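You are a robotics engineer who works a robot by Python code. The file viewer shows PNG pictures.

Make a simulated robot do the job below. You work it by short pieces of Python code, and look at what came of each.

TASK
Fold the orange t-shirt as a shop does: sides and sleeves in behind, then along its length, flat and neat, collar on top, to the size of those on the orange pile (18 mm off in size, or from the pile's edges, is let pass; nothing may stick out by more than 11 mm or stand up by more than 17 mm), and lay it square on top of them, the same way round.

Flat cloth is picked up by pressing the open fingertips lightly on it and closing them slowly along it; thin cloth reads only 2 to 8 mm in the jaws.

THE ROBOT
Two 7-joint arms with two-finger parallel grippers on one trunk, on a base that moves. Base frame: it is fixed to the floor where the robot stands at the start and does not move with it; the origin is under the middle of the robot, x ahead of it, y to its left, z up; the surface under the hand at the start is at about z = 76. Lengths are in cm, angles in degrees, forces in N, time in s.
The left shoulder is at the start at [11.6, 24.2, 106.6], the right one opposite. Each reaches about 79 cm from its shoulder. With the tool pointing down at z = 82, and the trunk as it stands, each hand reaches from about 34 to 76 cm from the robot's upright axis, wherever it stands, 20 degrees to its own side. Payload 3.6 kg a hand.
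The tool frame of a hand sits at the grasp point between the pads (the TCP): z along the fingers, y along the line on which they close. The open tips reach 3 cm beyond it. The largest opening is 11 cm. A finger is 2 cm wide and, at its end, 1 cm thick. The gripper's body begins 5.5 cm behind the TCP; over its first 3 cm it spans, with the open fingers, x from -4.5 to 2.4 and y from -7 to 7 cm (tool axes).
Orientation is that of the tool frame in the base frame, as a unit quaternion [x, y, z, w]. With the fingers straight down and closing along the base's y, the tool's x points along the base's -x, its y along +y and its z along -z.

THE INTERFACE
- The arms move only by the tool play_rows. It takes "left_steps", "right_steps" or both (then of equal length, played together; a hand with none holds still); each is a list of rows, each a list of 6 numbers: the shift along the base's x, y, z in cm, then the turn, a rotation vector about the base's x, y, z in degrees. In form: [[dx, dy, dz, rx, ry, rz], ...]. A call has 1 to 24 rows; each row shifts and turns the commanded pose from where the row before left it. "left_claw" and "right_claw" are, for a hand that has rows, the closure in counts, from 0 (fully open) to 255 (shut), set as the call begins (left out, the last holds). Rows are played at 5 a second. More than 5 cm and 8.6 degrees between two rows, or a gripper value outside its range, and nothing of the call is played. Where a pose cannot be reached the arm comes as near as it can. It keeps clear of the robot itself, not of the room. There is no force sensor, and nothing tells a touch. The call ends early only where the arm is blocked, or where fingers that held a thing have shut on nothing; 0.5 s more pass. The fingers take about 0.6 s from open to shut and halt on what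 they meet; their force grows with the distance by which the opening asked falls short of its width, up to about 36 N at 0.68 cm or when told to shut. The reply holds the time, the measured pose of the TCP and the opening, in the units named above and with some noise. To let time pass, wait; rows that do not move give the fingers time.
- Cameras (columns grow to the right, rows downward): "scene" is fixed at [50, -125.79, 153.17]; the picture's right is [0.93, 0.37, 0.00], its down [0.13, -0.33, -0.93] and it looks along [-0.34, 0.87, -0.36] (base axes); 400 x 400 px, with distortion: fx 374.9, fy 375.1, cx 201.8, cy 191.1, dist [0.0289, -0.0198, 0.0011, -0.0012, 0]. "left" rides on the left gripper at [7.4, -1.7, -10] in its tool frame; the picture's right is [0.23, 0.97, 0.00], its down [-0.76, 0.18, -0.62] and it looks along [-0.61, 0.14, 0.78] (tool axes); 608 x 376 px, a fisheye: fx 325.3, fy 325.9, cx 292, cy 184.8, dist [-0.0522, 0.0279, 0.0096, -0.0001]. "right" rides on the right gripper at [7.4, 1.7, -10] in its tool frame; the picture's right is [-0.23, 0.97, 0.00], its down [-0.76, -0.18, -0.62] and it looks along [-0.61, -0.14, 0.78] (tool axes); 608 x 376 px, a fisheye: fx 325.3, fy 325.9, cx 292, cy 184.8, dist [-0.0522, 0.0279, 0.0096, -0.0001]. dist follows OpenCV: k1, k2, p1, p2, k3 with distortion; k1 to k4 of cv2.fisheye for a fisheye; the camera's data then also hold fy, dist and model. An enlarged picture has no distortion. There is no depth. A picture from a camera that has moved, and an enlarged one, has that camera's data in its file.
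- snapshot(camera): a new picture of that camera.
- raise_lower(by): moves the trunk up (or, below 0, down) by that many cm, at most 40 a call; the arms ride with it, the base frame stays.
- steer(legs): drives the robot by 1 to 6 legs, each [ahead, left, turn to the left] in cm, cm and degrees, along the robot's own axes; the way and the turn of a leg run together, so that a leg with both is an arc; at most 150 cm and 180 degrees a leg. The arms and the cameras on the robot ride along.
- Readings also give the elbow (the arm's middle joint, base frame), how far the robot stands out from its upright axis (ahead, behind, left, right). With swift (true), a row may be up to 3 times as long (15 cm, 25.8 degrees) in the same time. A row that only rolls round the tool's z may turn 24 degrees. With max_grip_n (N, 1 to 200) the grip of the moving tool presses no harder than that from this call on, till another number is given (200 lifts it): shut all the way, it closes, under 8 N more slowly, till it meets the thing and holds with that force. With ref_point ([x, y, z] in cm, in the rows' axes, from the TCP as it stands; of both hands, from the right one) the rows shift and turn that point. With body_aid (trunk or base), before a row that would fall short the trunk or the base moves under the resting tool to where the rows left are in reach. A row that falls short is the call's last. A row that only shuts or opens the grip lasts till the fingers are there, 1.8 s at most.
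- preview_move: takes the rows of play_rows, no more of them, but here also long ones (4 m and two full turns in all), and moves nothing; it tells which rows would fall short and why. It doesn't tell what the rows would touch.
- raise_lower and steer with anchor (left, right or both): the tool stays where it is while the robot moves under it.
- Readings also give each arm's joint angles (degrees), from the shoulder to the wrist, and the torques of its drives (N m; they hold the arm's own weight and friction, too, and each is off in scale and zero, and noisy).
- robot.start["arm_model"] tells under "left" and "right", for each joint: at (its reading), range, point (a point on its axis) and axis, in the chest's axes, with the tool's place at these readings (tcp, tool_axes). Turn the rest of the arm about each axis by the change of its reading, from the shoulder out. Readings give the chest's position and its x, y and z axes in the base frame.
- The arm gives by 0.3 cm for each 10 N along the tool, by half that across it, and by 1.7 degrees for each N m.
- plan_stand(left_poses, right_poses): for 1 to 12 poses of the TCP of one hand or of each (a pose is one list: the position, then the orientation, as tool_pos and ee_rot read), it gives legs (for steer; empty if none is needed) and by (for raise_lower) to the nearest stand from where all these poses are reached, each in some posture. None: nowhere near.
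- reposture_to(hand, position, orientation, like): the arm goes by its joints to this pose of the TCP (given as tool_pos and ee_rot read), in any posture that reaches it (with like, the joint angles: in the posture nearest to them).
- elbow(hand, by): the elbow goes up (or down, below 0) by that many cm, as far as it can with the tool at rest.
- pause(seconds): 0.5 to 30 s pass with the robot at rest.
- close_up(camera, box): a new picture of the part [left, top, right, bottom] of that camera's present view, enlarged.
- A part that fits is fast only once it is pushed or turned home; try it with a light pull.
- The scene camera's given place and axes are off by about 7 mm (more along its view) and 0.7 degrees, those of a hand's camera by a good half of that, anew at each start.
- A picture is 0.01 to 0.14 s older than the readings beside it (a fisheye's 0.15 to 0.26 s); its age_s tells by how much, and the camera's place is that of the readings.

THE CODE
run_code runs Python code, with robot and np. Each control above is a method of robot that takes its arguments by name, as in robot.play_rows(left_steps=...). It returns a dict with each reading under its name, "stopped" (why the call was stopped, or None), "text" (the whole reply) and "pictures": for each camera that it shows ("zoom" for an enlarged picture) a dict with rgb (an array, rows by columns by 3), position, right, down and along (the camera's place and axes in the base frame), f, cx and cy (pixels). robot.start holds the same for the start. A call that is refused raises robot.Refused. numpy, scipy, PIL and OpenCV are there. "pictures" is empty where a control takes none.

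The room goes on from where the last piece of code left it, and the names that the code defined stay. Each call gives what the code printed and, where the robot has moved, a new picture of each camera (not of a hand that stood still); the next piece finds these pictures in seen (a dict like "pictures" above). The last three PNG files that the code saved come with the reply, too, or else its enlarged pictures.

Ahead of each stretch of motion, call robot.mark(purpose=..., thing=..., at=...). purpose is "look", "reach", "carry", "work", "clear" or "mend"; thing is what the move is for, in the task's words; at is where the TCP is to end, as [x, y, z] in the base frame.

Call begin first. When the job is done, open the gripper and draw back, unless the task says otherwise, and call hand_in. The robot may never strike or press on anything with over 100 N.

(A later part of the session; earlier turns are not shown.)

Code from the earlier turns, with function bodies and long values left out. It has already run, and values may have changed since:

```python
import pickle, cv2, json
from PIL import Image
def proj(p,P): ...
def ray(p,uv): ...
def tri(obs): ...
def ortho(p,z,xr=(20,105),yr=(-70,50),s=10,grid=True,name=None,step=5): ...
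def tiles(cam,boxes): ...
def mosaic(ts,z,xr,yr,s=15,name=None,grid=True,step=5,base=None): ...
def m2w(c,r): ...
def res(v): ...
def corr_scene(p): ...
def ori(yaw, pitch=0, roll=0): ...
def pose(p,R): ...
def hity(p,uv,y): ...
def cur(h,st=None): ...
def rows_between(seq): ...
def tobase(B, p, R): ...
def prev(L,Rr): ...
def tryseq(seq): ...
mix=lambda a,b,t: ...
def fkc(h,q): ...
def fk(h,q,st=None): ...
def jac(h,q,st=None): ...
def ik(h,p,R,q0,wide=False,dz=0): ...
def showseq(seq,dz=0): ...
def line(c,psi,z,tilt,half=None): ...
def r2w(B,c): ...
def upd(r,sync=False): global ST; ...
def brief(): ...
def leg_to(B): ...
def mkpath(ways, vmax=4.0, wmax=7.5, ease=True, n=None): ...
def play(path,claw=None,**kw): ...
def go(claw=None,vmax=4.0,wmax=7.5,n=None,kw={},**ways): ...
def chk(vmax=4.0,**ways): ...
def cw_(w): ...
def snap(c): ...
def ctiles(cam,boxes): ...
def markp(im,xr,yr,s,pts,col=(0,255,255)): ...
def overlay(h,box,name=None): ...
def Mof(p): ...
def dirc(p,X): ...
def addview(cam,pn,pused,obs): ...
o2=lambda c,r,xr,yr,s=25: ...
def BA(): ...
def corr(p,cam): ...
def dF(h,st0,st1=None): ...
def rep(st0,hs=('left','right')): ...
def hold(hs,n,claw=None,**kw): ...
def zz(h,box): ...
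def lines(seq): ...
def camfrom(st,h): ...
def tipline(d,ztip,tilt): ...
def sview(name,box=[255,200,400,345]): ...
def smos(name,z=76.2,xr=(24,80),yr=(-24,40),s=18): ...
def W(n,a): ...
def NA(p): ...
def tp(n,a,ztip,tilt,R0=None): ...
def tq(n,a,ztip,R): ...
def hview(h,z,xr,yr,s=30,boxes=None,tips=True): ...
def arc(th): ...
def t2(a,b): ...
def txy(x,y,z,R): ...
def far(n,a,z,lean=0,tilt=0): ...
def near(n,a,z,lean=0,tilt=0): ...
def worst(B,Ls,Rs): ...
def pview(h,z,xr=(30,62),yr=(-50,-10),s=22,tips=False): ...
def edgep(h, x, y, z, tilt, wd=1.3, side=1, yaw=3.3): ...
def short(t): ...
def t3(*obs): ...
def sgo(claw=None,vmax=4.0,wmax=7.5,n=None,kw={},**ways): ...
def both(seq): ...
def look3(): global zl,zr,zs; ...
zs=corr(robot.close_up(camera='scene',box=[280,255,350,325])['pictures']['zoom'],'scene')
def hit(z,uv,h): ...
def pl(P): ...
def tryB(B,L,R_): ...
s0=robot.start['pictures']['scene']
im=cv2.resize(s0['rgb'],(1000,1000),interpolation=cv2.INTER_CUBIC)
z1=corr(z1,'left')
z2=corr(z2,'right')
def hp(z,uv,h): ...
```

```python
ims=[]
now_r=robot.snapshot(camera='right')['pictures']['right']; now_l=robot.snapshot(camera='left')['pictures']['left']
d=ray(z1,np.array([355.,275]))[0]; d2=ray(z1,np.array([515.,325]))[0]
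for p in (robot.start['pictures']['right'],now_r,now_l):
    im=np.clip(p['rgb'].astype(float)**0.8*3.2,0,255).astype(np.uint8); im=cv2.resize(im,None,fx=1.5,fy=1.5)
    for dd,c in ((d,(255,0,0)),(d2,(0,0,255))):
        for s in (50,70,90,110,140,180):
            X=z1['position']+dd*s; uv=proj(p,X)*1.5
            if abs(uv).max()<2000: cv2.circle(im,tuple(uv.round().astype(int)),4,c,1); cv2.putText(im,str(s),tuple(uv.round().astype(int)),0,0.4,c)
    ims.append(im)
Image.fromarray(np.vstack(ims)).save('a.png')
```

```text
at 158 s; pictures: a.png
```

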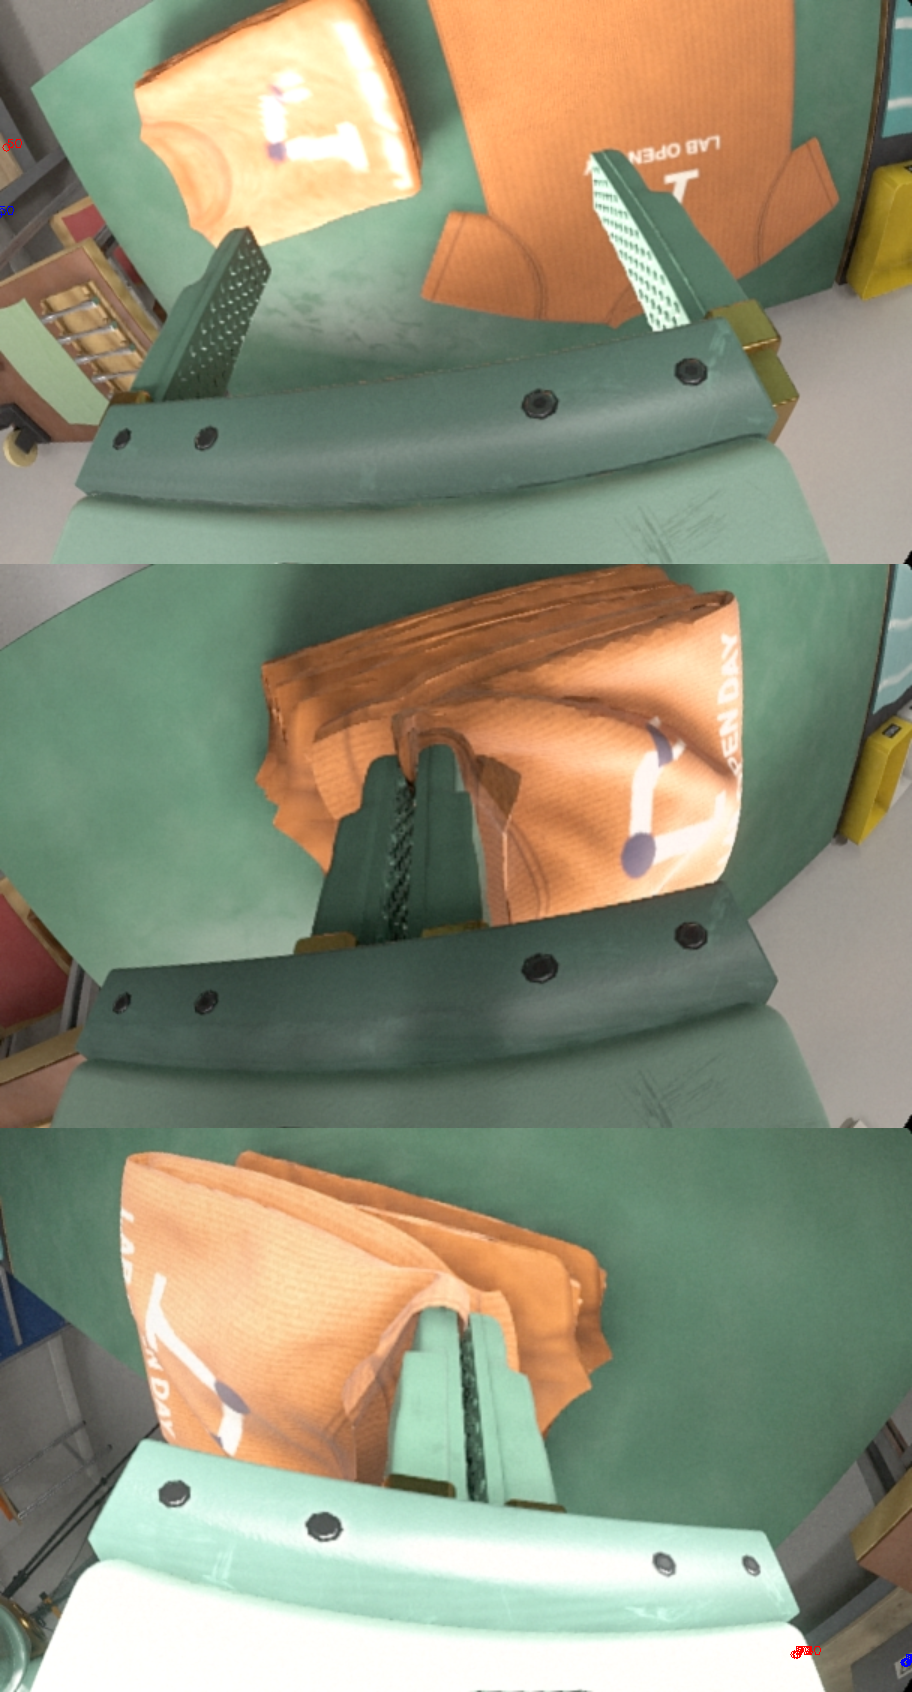

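```python
for B in [(-0.8,-50,-2),(-0.8,-52,-2),(-0.8,-50,-8),(-0.8,-52,-6)]:
  for t in (55,60):
    L=[far(51.7,-42.5,85.5,0,42),far(51.7,-43.2,85.2,0,t),far(51.7,-47.5,86.2,0,t-8),far(51.7,-49,91,0,25)]
    R_=[near(37.2,-41.9,85.5,0,42),near(37.2,-42.2,85.2,0,t),near(37.2,-47,86.2,0,t-8),near(37.2,-49,91,0,25)]
    print(B,t,tryB(B,L,R_)[:200])
```

```text
(-0.8, -50, -2) 55 every row is in reach
(-0.8, -50, -2) 60 left hand would fall short: row 6 (row 6: joint 5 at its end (1 is at the shoulder); short by 2.2 cm and 3.0 degrees; another posture of the arm reaches the last pose; with body_aid the robot looks fo
(-0.8, -52, -2) 55 every row is in reach
(-0.8, -52, -2) 60 every row is in reach
(-0.8, -50, -8) 55 every row is in reach
(-0.8, -50, -8) 60 every row is in reach
(-0.8, -52, -6) 55 every row is in reach
(-0.8, -52, -6) 60 every row is in reach
at 158 s; pictures: scene
```

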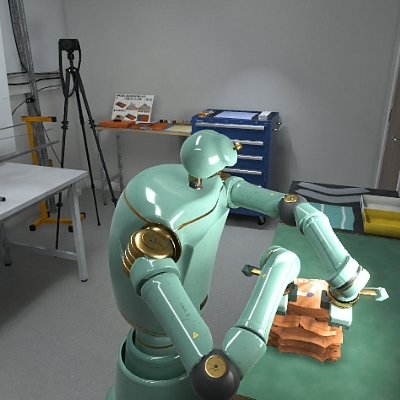

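```python
robot.mark(purpose='work',thing='orange t-shirt',at=list(far(51.7,-43.0,85.2,0,58)[0].round(1)))
r=upd(robot.steer(legs=[leg_to((-0.8,-51,-4))],anchor='both'),True); brief()
if not r['stopped']:
    sgo(vmax=1.5,wmax=5,left=[far(51.7,-42.5,85.5,0,42),far(51.7,-43.0,85.2,0,58)],right=[near(37.2,-41.9,85.5,0,42),near(37.2,-42.2,85.2,0,58)])
    brief(); look3()
```

```text
left [ 53.99 -39.26  88.39] err [0. 0. 0.] 0.0 w 0.25 [117.5, 19.8, -107.8, 89.9, 138.5, -125.5, -61.5]
right [ 39.48 -40.21  88.3 ] err [0. 0. 0.] 0.0 w 0.43 [84.6, 0.9, -72.2, 104.3, -140.3, 104.1, -123.2]
t 162.1 [-1.43, -51.12, -3.9] [8.65, -51.6, 106.99]
left [ 54.25 -42.59  86.79] err [ 0.01 -0.1   0.  ] 0.3 w 0.25 [118.4, -10.5, -133.7, 64.7, 162.0, -144.7, -53.8]
right [ 39.76 -42.66  86.79] err [ 0.05 -0.13  0.  ] 0.2 w 0.4 [57.2, 14.3, -56.9, 114.7, -131.9, 76.7, -132.9]
t 164.1 [-1.42, -51.11, -3.9] [8.67, -51.64, 106.97]
at 166 s; pictures: scene, right, left, a.png, b.png
```

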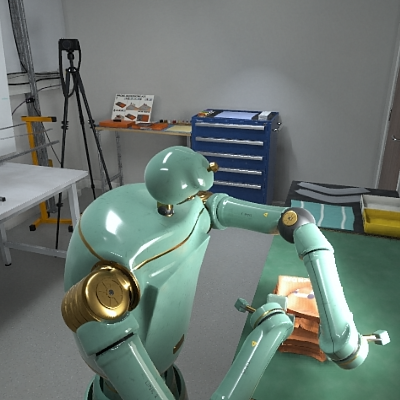

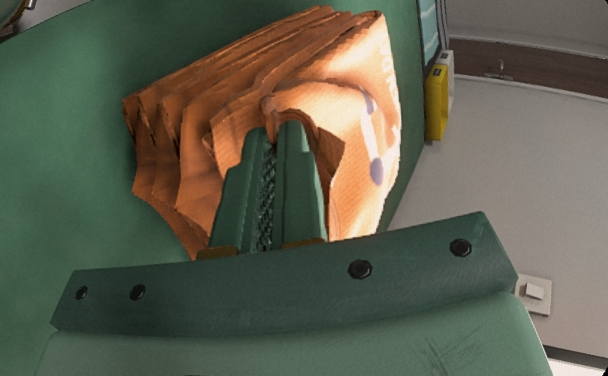

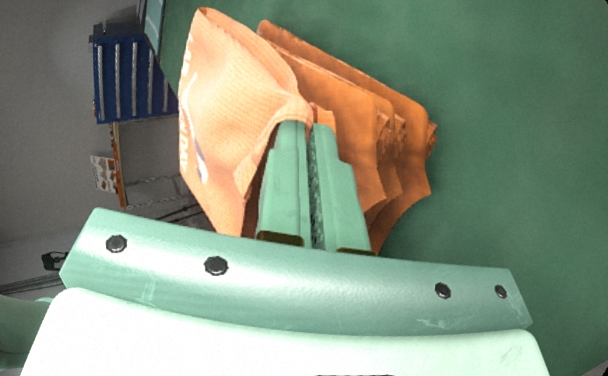

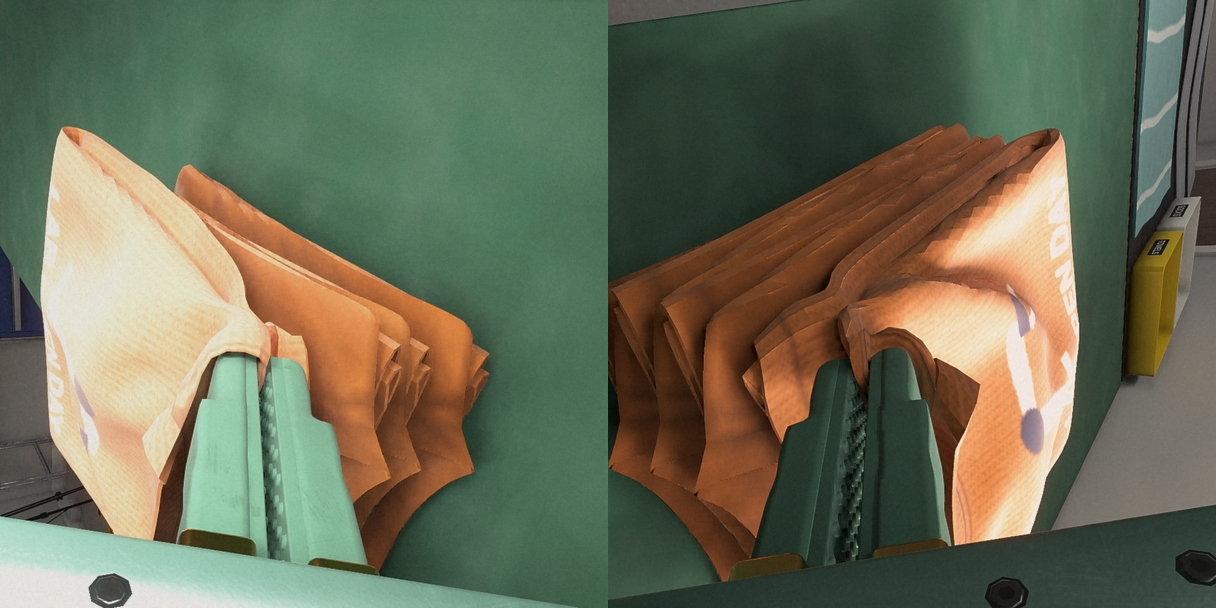

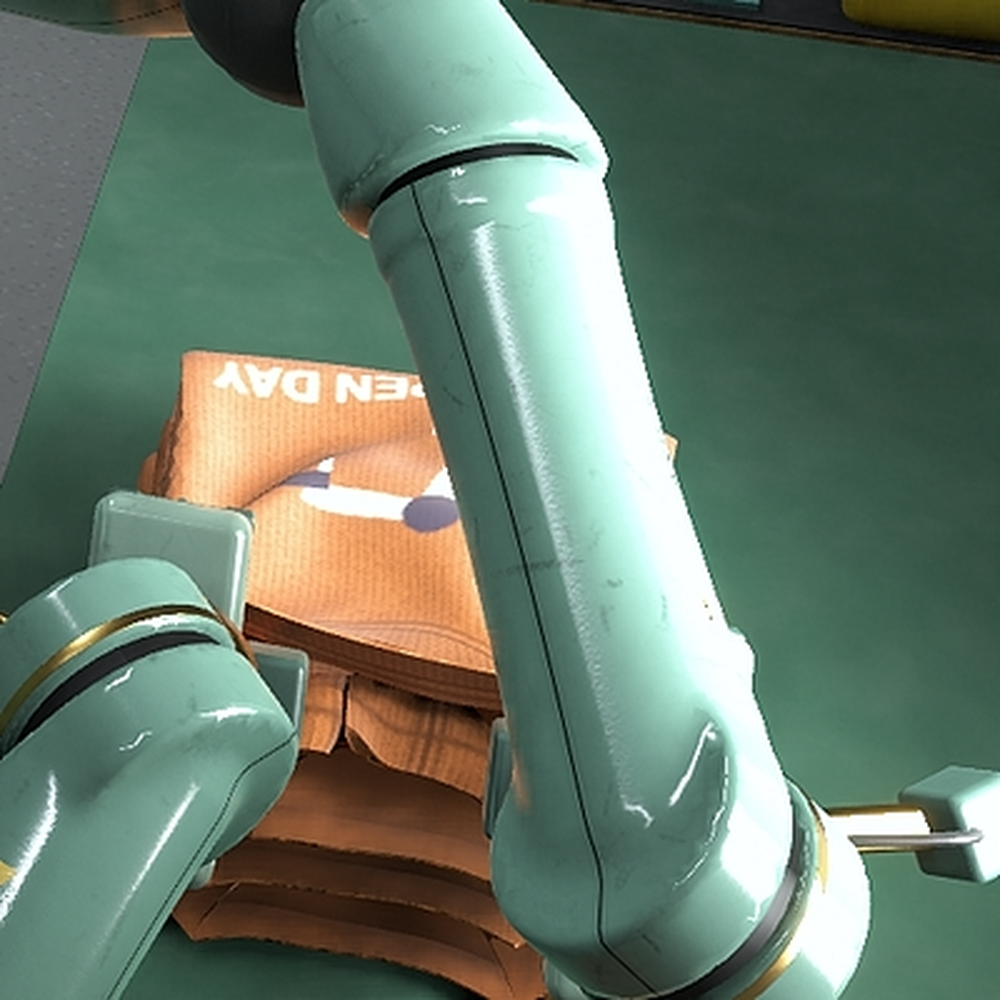

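```python
zl=corr(robot.close_up(camera='left',box=[140,0,400,260])['pictures']['zoom'],'left'); zr=corr(robot.close_up(camera='right',box=[170,0,430,260])['pictures']['zoom'],'right')
Image.fromarray(zl['rgb']).resize((1000,1000),Image.LANCZOS).save('a.png');Image.fromarray(zr['rgb']).resize((1000,1000),Image.LANCZOS).save('b.png')
Image.fromarray(np.hstack([pview('left',84.0,s=16),pview('right',84.0,s=16)])).save('c.png')
print(zl['position'],zr['position'])
```

```text
[ 61.94299613 -49.42203899  94.01371084] [ 32.85204753 -50.21994543  94.02735154]
at 168 s; pictures: a.png, b.png, c.png
```

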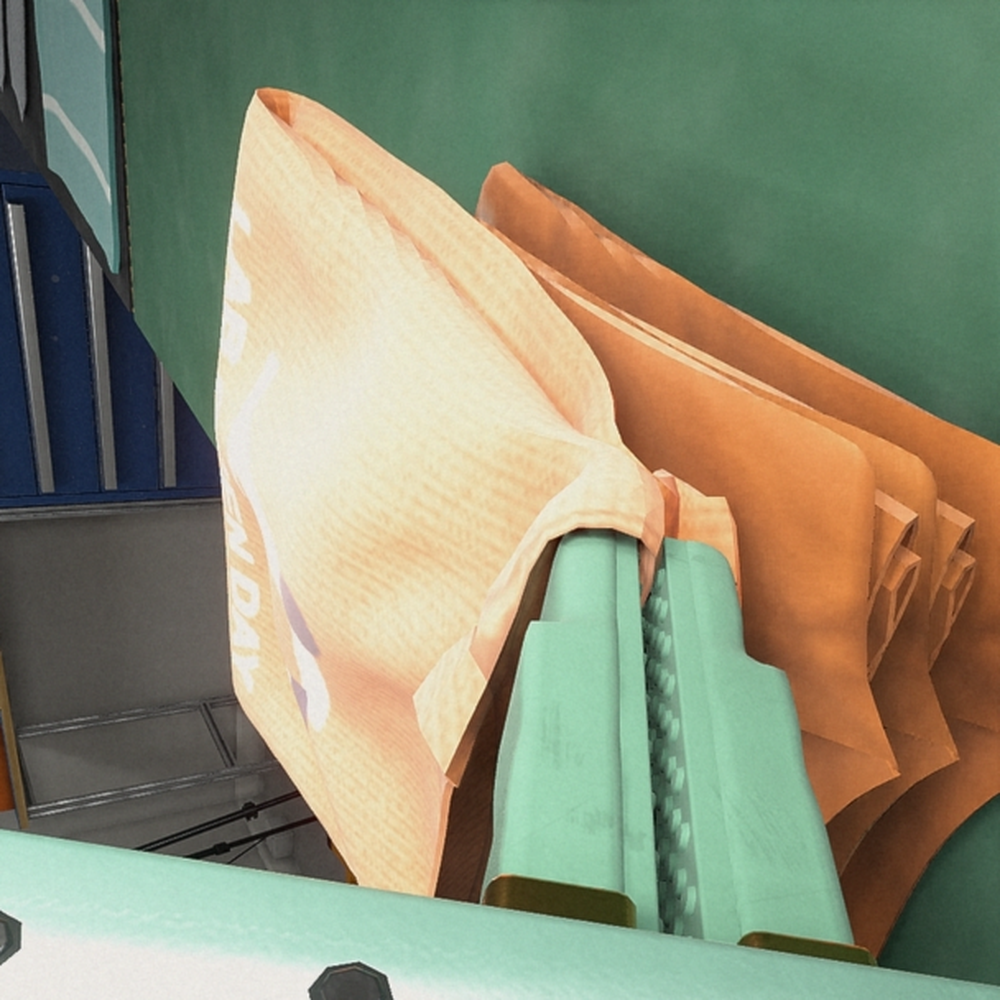

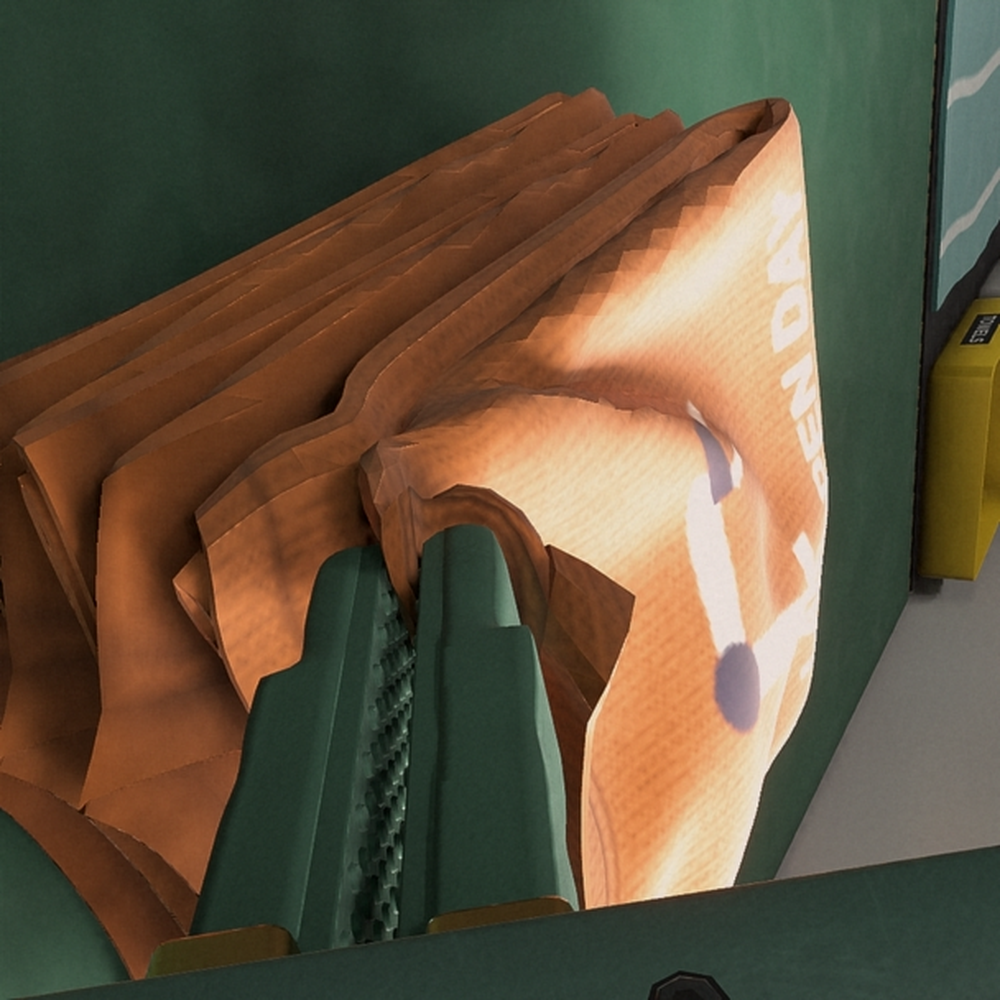

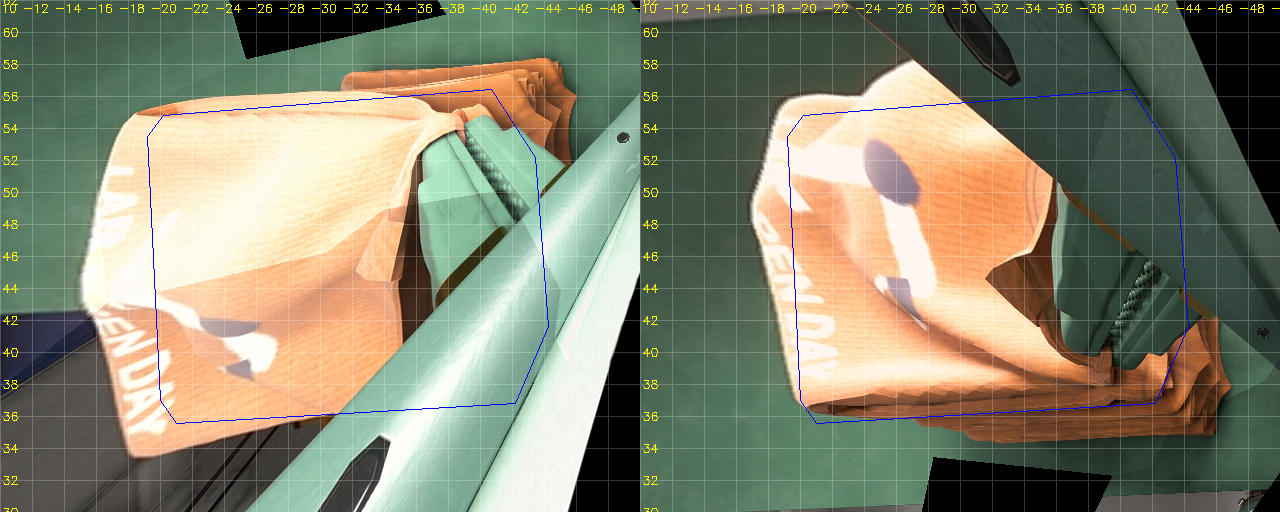

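```python
print('near',t3((zr,(792,108)),(zl,(237,700)),(zs,(185,353))))
print('far',t3((zl,(257,92)),(zs,(675,440))))
print('far2',t3((zl,(257,92)),(zr,(765,772))))
print('dot',t3((zr,(737,685)),(zl,(297,620)),(zs,(432,512))))
print('N',t3((zr,(783,380)),(zs,(340,398))))
for h in (83.5,84,84.5,85): print(h,hit(zl,(257,92),h),hit(zl,(228,250),h),hit(zl,(217,400),h))
```

```text
near (array([ 36.27, -21.89,  84.86]), array([ 34.95, -23.94]), [array([ 7.9, -3.4]), array([ 2.8, -0.6]), array([0.1, 1.5])])
far (array([ 55.24, -20.07,  84.49]), array([ 53.99, -23.22]), [array([-0.1, -0.2]), array([-0.1,  0. ])])
far2 (array([ 55.93, -23.5 ,  84.77]), array([ 54.48, -26.68]), [array([22. ,  6.3]), array([14.6,  0.6])])
dot (array([ 46.95, -31.05,  86.44]), array([ 45.08, -33.7 ]), [array([ 6.9, -0.6]), array([6.2, 0.7]), array([0. , 0.3])])
N (array([ 42.69, -22.4 ,  84.57]), array([ 41.33, -24.82]), [array([ 3.8, -3.1]), array([0.8, 1.9])])
83.5 (array([ 54.55, -17.05,  83.5 ]), array([ 53.47, -20.16])) (array([ 49.36, -14.72,  83.5 ]), array([ 48.43, -17.54])) (array([ 43.67, -13.79,  83.5 ]), array([ 42.8 , -16.28]))
84 (array([ 54.9 , -18.59,  84.  ]), array([ 53.74, -21.72])) (array([ 49.96, -16.37,  84.  ]), array([ 48.93, -19.22])) (array([ 44.54, -15.48,  84.  ]), array([ 43.57, -18.02]))
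84.5 (array([ 55.25, -20.13,  84.5 ]), array([ 54.  , -23.28])) (array([ 50.56, -18.02,  84.5 ]), array([ 49.43, -20.9 ])) (array([ 45.41, -17.18,  84.5 ]), array([ 44.34, -19.76]))
85 (array([ 55.6 , -21.67,  85.  ]), array([ 54.26, -24.83])) (array([ 51.15, -19.67,  85.  ]), array([ 49.94, -22.59])) (array([ 46.27, -18.87,  85.  ]), array([ 45.11, -21.51]))
at 168 s; pictures: none, as the robot has not moved
```

```python
robot.mark(purpose='clear',thing='orange t-shirt',at=list(far(51.7,-49,87.0,0,48)[0].round(1)))
c=cw_(1.5)
hold(['left','right'],2,claw={'left':c,'right':c},max_grip_n=200); brief()
sgo(vmax=1.2,wmax=4,left=[far(51.9,-47,85.6,0,56),far(51.9,-49,87.0,0,48)],right=[near(37.0,-46.6,85.6,0,56),near(37.0,-49,87.0,0,48)])
brief(); look3()
```

```text
left [ 54.24 -42.61  86.78] err [ 0.   -0.12 -0.01] 0.2 w 1.55 [118.4, -10.5, -133.7, 64.8, 162.0, -144.6, -53.9]
right [ 39.76 -42.6   86.82] err [ 0.05 -0.07  0.03] 0.2 w 1.51 [57.3, 14.2, -56.9, 114.7, -132.0, 76.8, -132.8]
t 168.7 [-1.43, -51.11, -3.9] [8.67, -51.64, 106.97]
Traceback (most recent call last):
  File "code94", line 5, in <module>
    sgo(vmax=1.2,wmax=4,left=[far(51.9,-47,85.6,0,56),far(51.9,-49,87.0,0,48)],right=[near(37.0,-46.6,85.6,0,56),near(37.0,-49,87.0,0,48)])
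    ~~~^^^^^^^^^^^^^^^^^^^^^^^^^^^^^^^^^^^^^^^^^^^^^^^^^^^^^^^^^^^^^^^^^^^^^^^^^^^^^^^^^^^^^^^^^^^^^^^^^^^^^^^^^^^^^^^^^^^^^^^^^^^^^^^^^^^^
  File "code76", line 5, in sgo
    if not t.startswith('every'): raise RuntimeError(t)
                                  ^^^^^^^^^^^^^^^^^^^^^
RuntimeError: left hand would fall short: row 3, 4 (row 3: joint 5 at its end (1 is at the shoulder); short by 0.6 cm and 0.0 degrees; another posture of the arm reaches the last pose; with body_aid the robot looks for a place from which the rows are in reach)
at 169 s; pictures: scene, right, left
```

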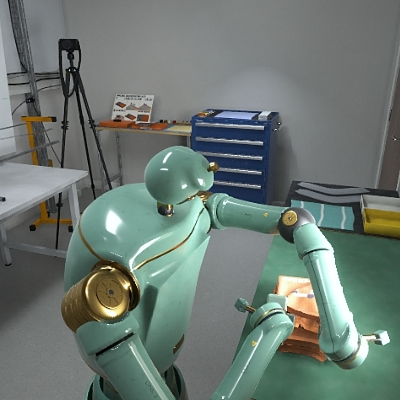

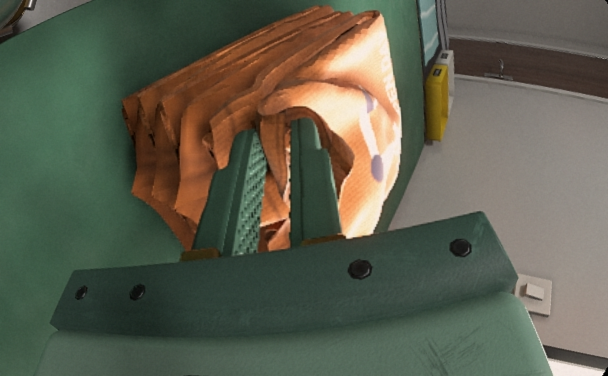

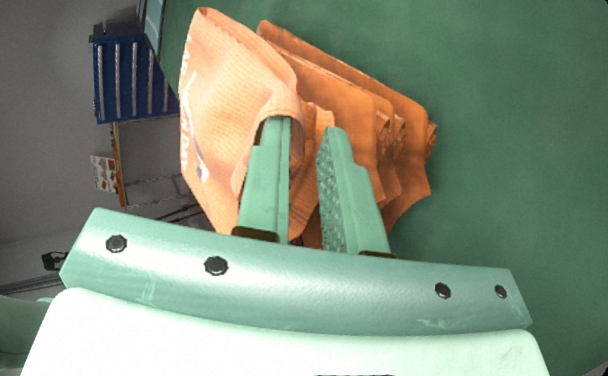

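```python
for tt in ((52,42),(49,38),(46,35)):
    ways=dict(left=[far(51.7,-46.3,86.0,0,tt[0]),far(51.7,-48.5,87.5,0,tt[1])],right=[near(37.2,-45.6,86.0,0,tt[0]+2),near(37.2,-48.5,87.5,0,tt[1])])
    try:
        sgo(vmax=1.2,wmax=4,**ways); print(tt); break
    except RuntimeError as e: print(tt,str(e)[:150])
brief(); look3()
```

```text
(52, 42)
left [ 54.49 -47.53  89.7 ] err [-0.03 -0.08 -0.03] 0.3 w 1.55 [120.8, -7.8, -121.0, 63.9, 158.0, -138.8, -58.1]
right [ 39.99 -48.34  89.72] err [-0.06 -0.06 -0.01] 0.3 w 1.51 [71.4, 20.1, -58.9, 120.1, -132.2, 93.4, -128.4]
t 170.6 [-1.43, -51.11, -3.9] [8.67, -51.64, 106.97]
at 171 s; pictures: scene, right, left, a.png, b.png
```

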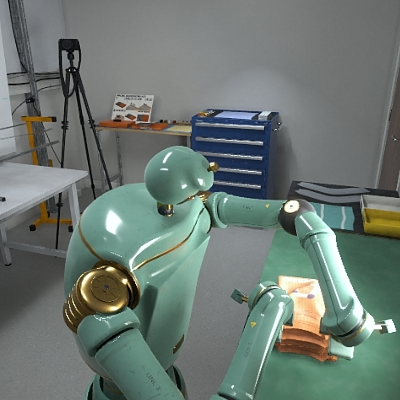

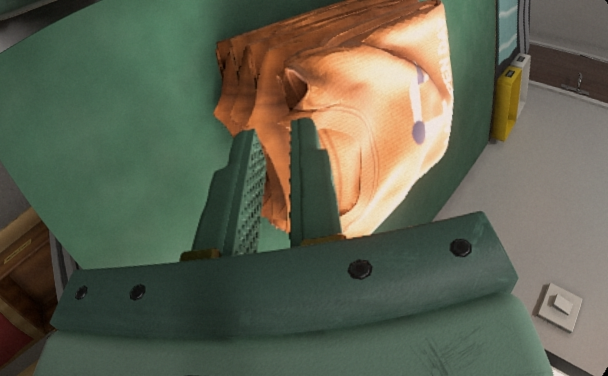

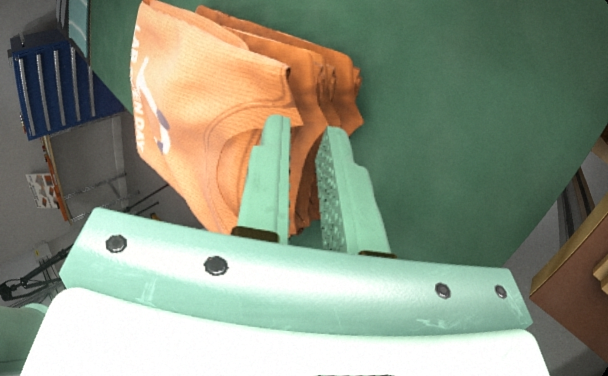

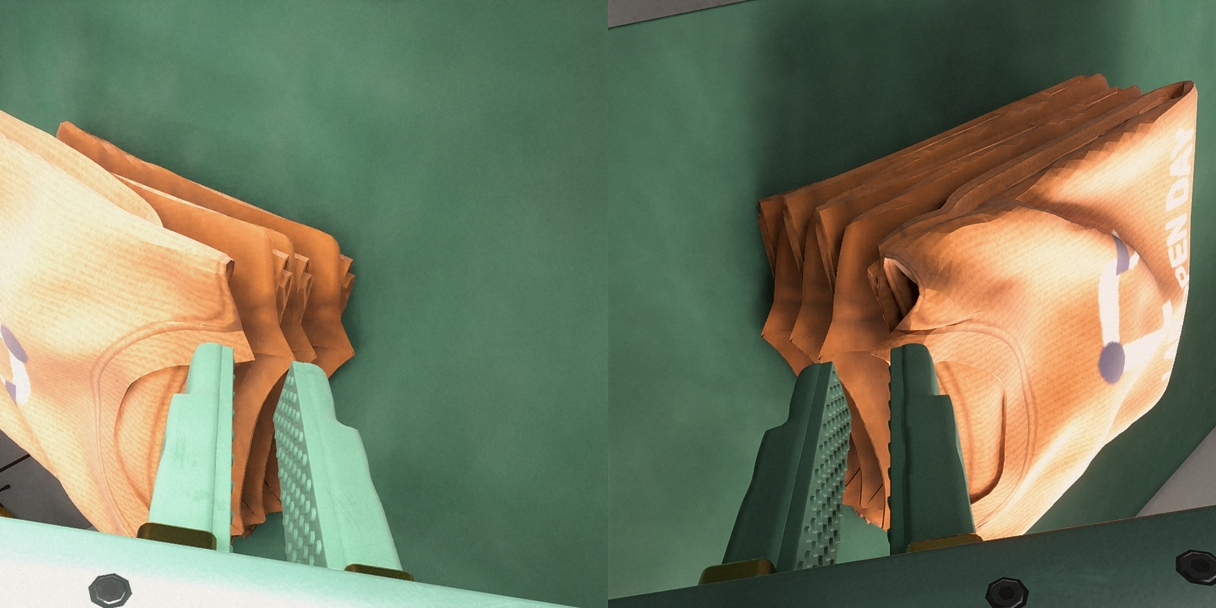

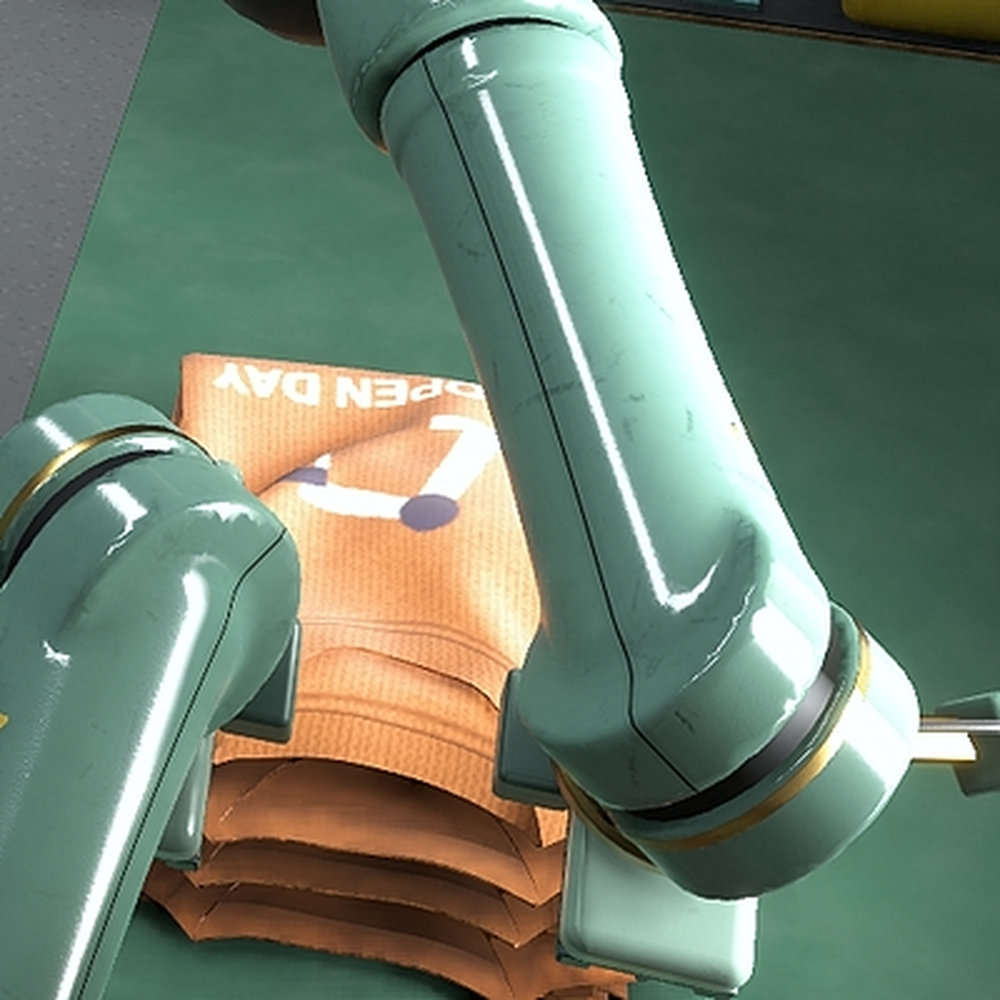

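```python
V1={'left':ctiles('left',[[120,0,260,140],[230,0,370,140],[120,110,260,250],[230,110,370,250]]),'right':ctiles('right',[[210,0,350,140],[320,0,460,140],[210,110,350,250],[320,110,460,250]])}
Image.fromarray(np.hstack([pview('left',84.5,s=16),pview('right',84.5,s=16)])).save('c.png')
zl=corr(robot.close_up(camera='left',box=[120,0,380,260])['pictures']['zoom'],'left'); zr=corr(robot.close_up(camera='right',box=[200,0,460,260])['pictures']['zoom'],'right')
Image.fromarray(zl['rgb']).resize((1000,1000),Image.LANCZOS).save('a.png');Image.fromarray(zr['rgb']).resize((1000,1000),Image.LANCZOS).save('b.png')
zl1,zr1=zl,zr
```

```text
at 171 s; pictures: c.png, a.png, b.png
```

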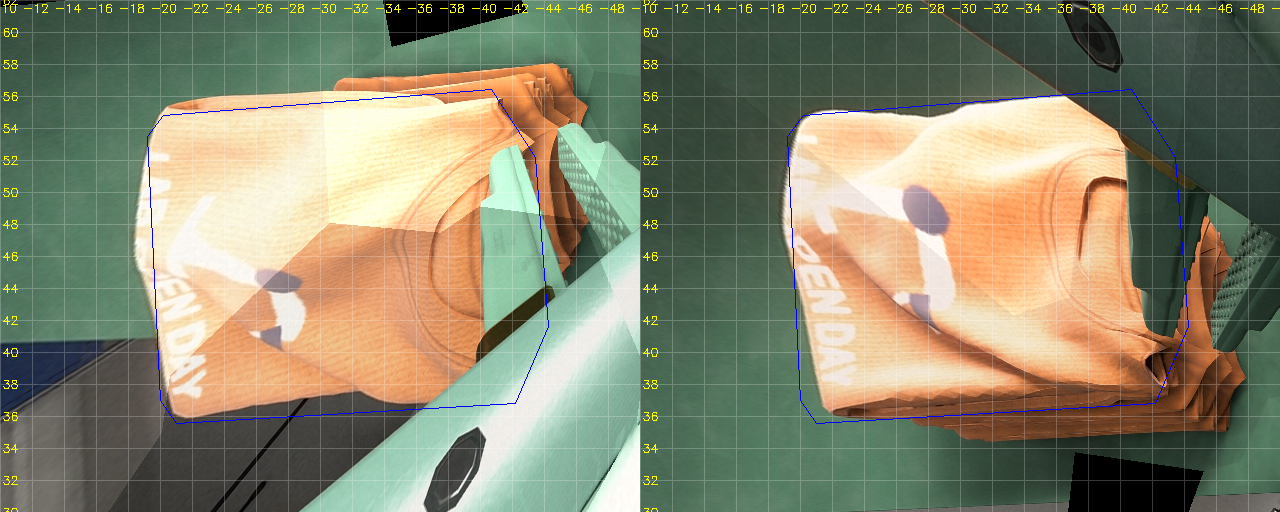

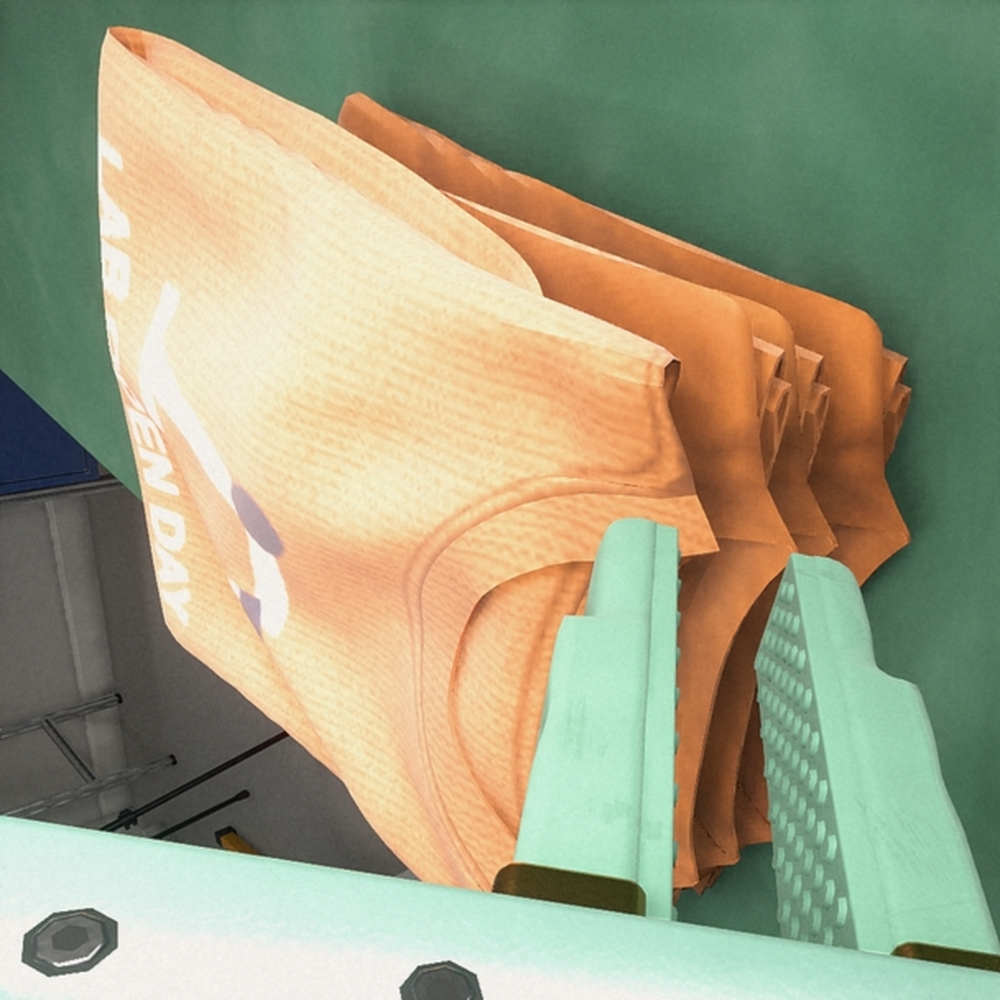

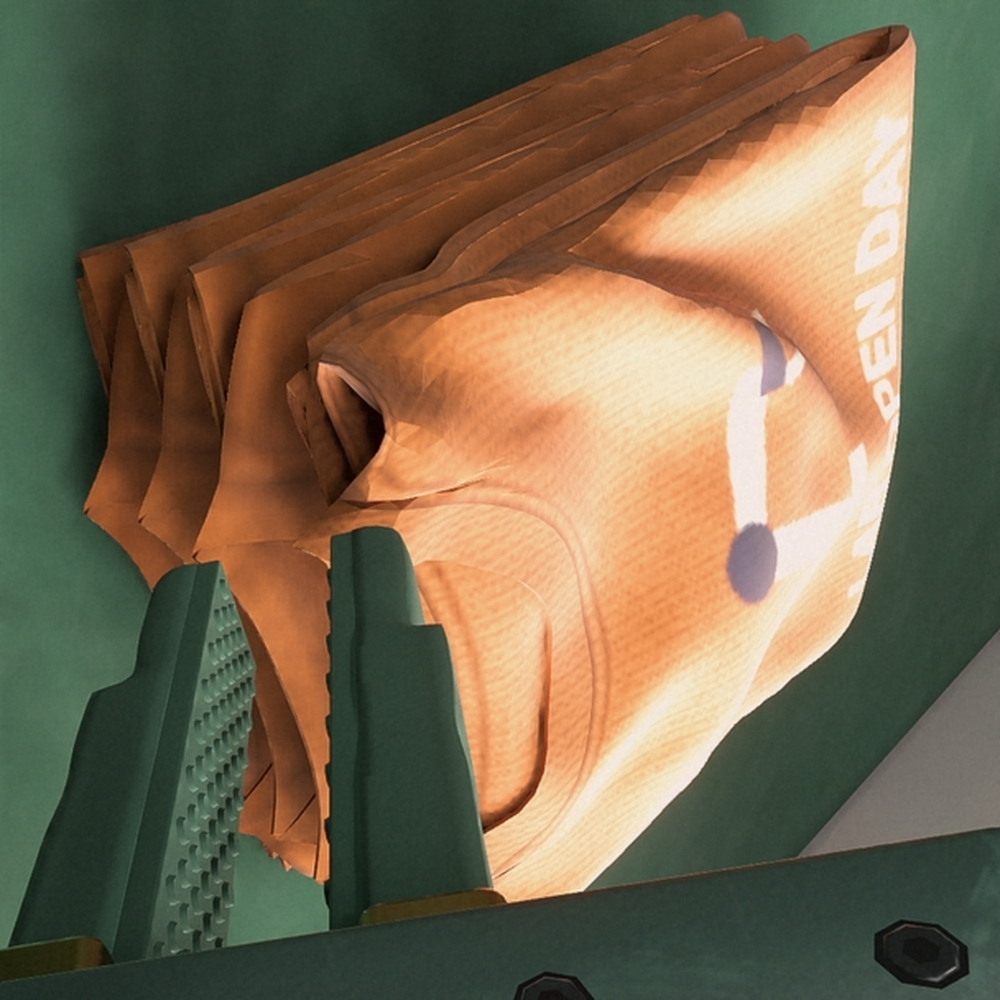

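```python
print('dot',t3((zl,(258,520)),(zr,(753,563)),(zs,(432,512))))
print('dot2',t3((zl,(252,612)),(zr,(772,368)),(zs,(316,474))))
print('baseR',t3((zr,(857,455)),(zs,(430,424))))
print('baseL',t3((zl,(170,283)),(zr,(800,615))))
print('Y',t3((zl,(189,620)),(zr,(878,122)),(zs,(215,386))))
print('neck',t3((zl,(448,700)),(zr,(548,680)),(zs,(365,648))))
print('far collar tip',t3((zl,(718,550)),(zs,(541,846))))
print('near corner',t3((zl,(168,630)),(zr,(910,33)),(zs,(183,356))))
```

```text
dot (array([ 46.92, -30.85,  86.3 ]), array([ 45.06, -33.5 ]), [array([ 2.4, -0.2]), array([3.1, 0.1]), array([-0.2,  0.3])])
dot2 (array([ 42.44, -28.96,  85.46]), array([ 40.7 , -31.36]), [array([ 1.8, -0.9]), array([4.3, 0.6]), array([-0.9,  0.8])])
baseR (array([ 46.26, -24.82,  85.96]), array([ 44.76, -27.44]), [array([ 2. , -0.7]), array([0.2, 0.9])])
baseL (array([ 51.11, -26.26,  85.73]), array([ 49.51, -29.16]), [array([8.6, 1.1]), array([6.9, 0.3])])
Y (array([ 37.88, -23.21,  84.65]), array([ 36.48, -25.35]), [array([1.1, 0.8]), array([ 2.1, -3.1]), array([1.4, 0.4])])
neck (array([ 46.01, -38.7 ,  85.84]), array([ 43.71, -41.29]), [array([6.3, 7.4]), array([ 5. , -7.7]), array([5.1, 0.3])])
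far collar tip (array([ 52.03, -42.37,  82.56]), array([ 49.51, -45.3 ]), [array([ 4.8, -1.3]), array([-0.8, -2.1])])
near corner (array([ 36.21, -21.42,  84.52]), array([ 34.91, -23.47]), [array([2.5, 0.2]), array([ 5.3, -3.1]), array([0.8, 0.6])])
at 171 s; pictures: none, as the robot has not moved
```

```python
robot.mark(purpose='reach',thing='orange t-shirt',at=list(far(51,-40,93,0,14)[0].round(1)))
sgo(vmax=3,wmax=7,left=[far(51.5,-45.5,91.5,0,28),far(51,-40,93,0,14)],right=[near(37.3,-46.5,91.5,0,28),near(37.6,-43,93,0,14)])
brief()
BL=[[x,y,x+130,y+130] for x in (100,210,320) for y in (0,110)]
BR=[[x,y,x+130,y+130] for x in (190,300,410) for y in (0,110)]
V2={'left':ctiles('left',BL),'right':ctiles('right',BR)}
Image.fromarray(np.hstack([pview('left',85,s=16),pview('right',85,s=16)])).save('c.png')
```

```text
left [ 53.26 -37.8   95.86] err [ 0.   -0.08 -0.05] 0.4 w 1.55 [125.0, 29.3, -101.7, 95.9, 145.0, -124.0, -65.7]
right [ 40.02 -41.57  95.89] err [-0.03 -0.08 -0.02] 0.4 w 1.51 [101.7, -3.0, -71.8, 97.6, -131.4, 116.7, -126.3]
t 172.2 [-1.43, -51.11, -3.9] [8.67, -51.64, 107.0]
at 172 s; pictures: scene, right, left, c.png
```

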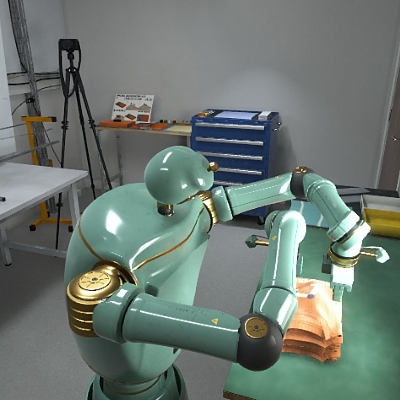

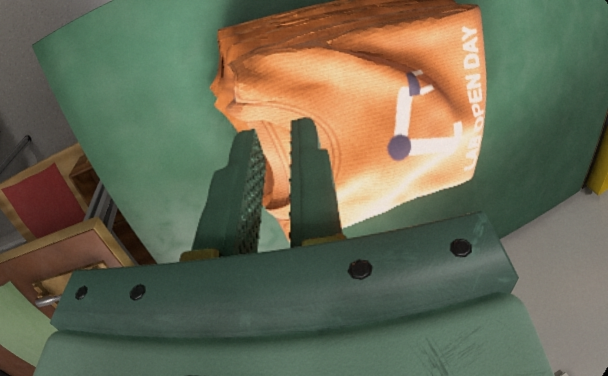

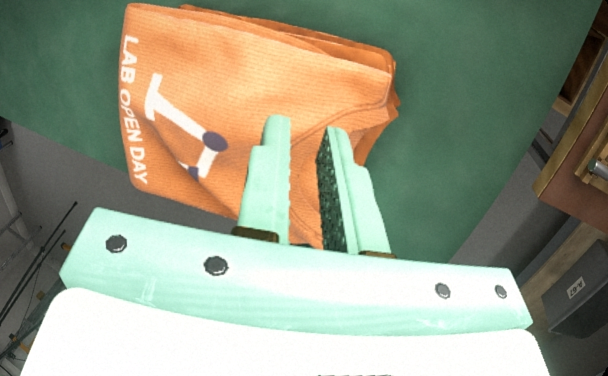

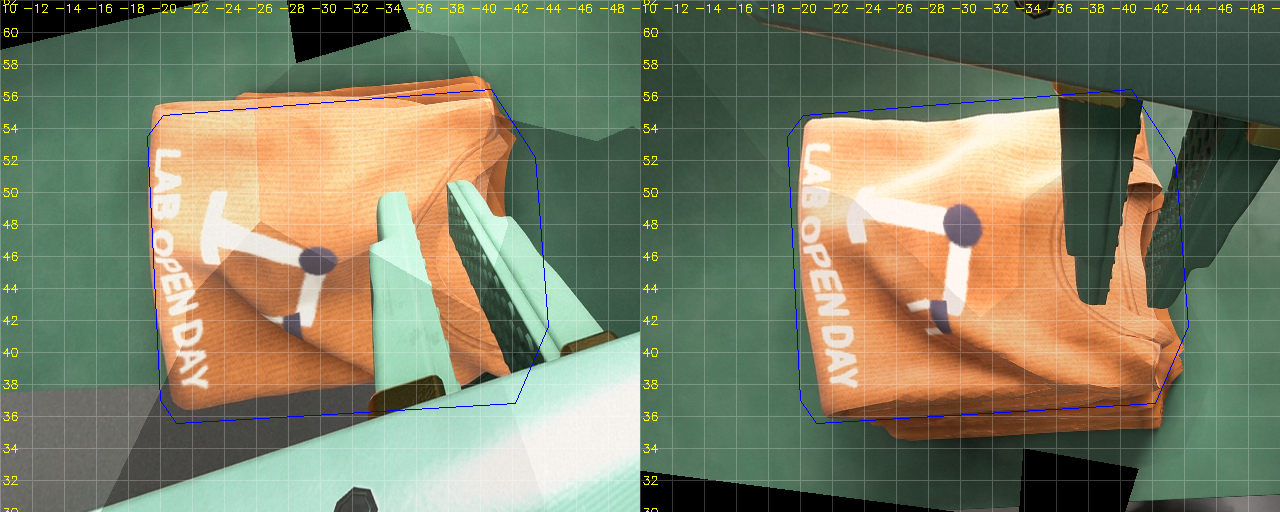

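```python
XR=(33,58); YR=(-47,-17); S=14
def samp(ts,z,dx=0,dy=0):
    xs=XR[1]-(np.arange(int((XR[1]-XR[0])*S))+.5)/S; ys=YR[1]-(np.arange(int((YR[1]-YR[0])*S))+.5)/S
    X,Y=np.meshgrid(xs+dx,ys+dy,indexing='ij'); P=np.stack([X,Y,np.full_like(X,z)],-1)
    out=np.zeros(X.shape,np.float32); best=np.zeros(X.shape); ok=np.zeros(X.shape,bool)
    for p in ts:
        if 'hp' not in p:
            g=np.log(p['rgb'][...,1:].astype(np.float32).mean(-1)+8); p['hp']=cv2.GaussianBlur(g,(0,0),1.5)-cv2.GaussianBlur(g,(0,0),9)
            r=p['rgb'].astype(int); p['ok']=((r[...,0]>r[...,1]-2)|(r[...,2]>r[...,1]+4)).astype(np.uint8)
        uv=proj(p,P).astype(np.float32); h,w=p['rgb'].shape[:2]
        m=np.minimum(np.minimum(uv[...,0],w-1-uv[...,0]),np.minimum(uv[...,1],h-1-uv[...,1])); k=m>best
        if not k.any(): continue
        out[k]=cv2.remap(p['hp'],uv[...,0],uv[...,1],cv2.INTER_LINEAR)[k]; ok[k]=cv2.remap(p['ok'],uv[...,0],uv[...,1],cv2.INTER_NEAREST)[k]>0; best[k]=m[k]
    return np.clip(out,-0.04,0.04)*ok,ok
def ncc(a,b,sg=7):
    G=lambda x:cv2.GaussianBlur(x,(0,0),sg)
    ma,mb=G(a),G(b); return (G(a*b)-ma*mb)/np.sqrt(np.maximum((G(a*a)-ma*ma)*(G(b*b)-mb*mb),1e-12))
ZS=np.arange(82,88.01,0.1)
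def sweep(A,B,sh=range(-4,5)):
    d=(B[0]['position']-A[0]['position'])[:2]; d/=np.linalg.norm(d); out=[]
    for z in ZS:
        a,oa=samp(A,z); b,ob=samp(B,z); cs=[]
        for k in sh:
            M=np.float32([[1,0,k*d[0]],[0,1,-k*d[1]]]); bb=cv2.warpAffine(b,M,b.shape[::-1]); cs.append(ncc(a,bb)*(oa&ob))
        out.append(cs)
    return np.array(out)
import time; t0=time.time()
import matplotlib; matplotlib.use('Agg'); import matplotlib.pyplot as plt
print('mpl ok')
```

```text
Traceback (most recent call last):
  File "code99", line 29, in <module>
    import matplotlib; matplotlib.use('Agg'); import matplotlib.pyplot as plt
    ^^^^^^^^^^^^^^^^^
ModuleNotFoundError: No module named 'matplotlib'
at 172 s; pictures: none, as the robot has not moved
```

```python
def hmap(C,thr=0.3,lo=83,hi=87):
    c=C.max(1) if C.ndim==4 else C; z=ZS[c.argmax(0)]; q=c.max(0)
    im=cv2.applyColorMap(np.clip((z-lo)/(hi-lo)*255,0,255).astype(np.uint8),cv2.COLORMAP_TURBO)[...,::-1].copy(); im[q<thr]=0
    im=cv2.resize(im,None,fx=1.5,fy=1.5,interpolation=cv2.INTER_NEAREST); s=S*1.5
    for x in range(34,58,2):
        cv2.putText(im,str(x),(0,int((XR[1]-x)*s)+4),0,.4,(255,255,255),1)
        for y in range(-46,-18,2):
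            i,j=int((XR[1]-x)*S),int((YR[1]-y)*S)
            if q[i,j]>thr: cv2.putText(im,'%.1f'%(z[i,j]-80),(int(j*1.5)-10,int(i*1.5)+4),0,.36,(0,0,0),1)
    for y in range(-46,-18,2): cv2.putText(im,str(y),(int((YR[1]-y)*s)-12,10),0,.4,(255,255,255),1)
    return im
t0=time.time()
Cl=sweep(V1['left'],V2['left'],range(-2,3)); Cr=sweep(V1['right'],V2['right'],range(-2,3)); Cx=sweep(V2['left'],V2['right'],range(-5,6))
print(time.time()-t0,[ [round(float(C[:,k].max(0).mean()),3) for k in range(C.shape[1])] for C in (Cl,Cr,Cx)])
Image.fromarray(np.vstack([np.hstack([hmap(Cl),hmap(Cr)]),np.hstack([hmap(Cx),hmap(np.maximum(Cl.max(1),0)+np.maximum(Cr.max(1),0)+np.maximum(Cx.max(1),0),0.6)])])).save('a.png')
```

```text
28.959991931915283 [[0.235, 0.244, 0.274, 0.263, 0.238], [0.261, 0.292, 0.295, 0.266, 0.251], [0.144, 0.148, 0.152, 0.154, 0.155, 0.155, 0.158, 0.161, 0.163, 0.166, 0.17]]
at 172 s; pictures: a.png
```

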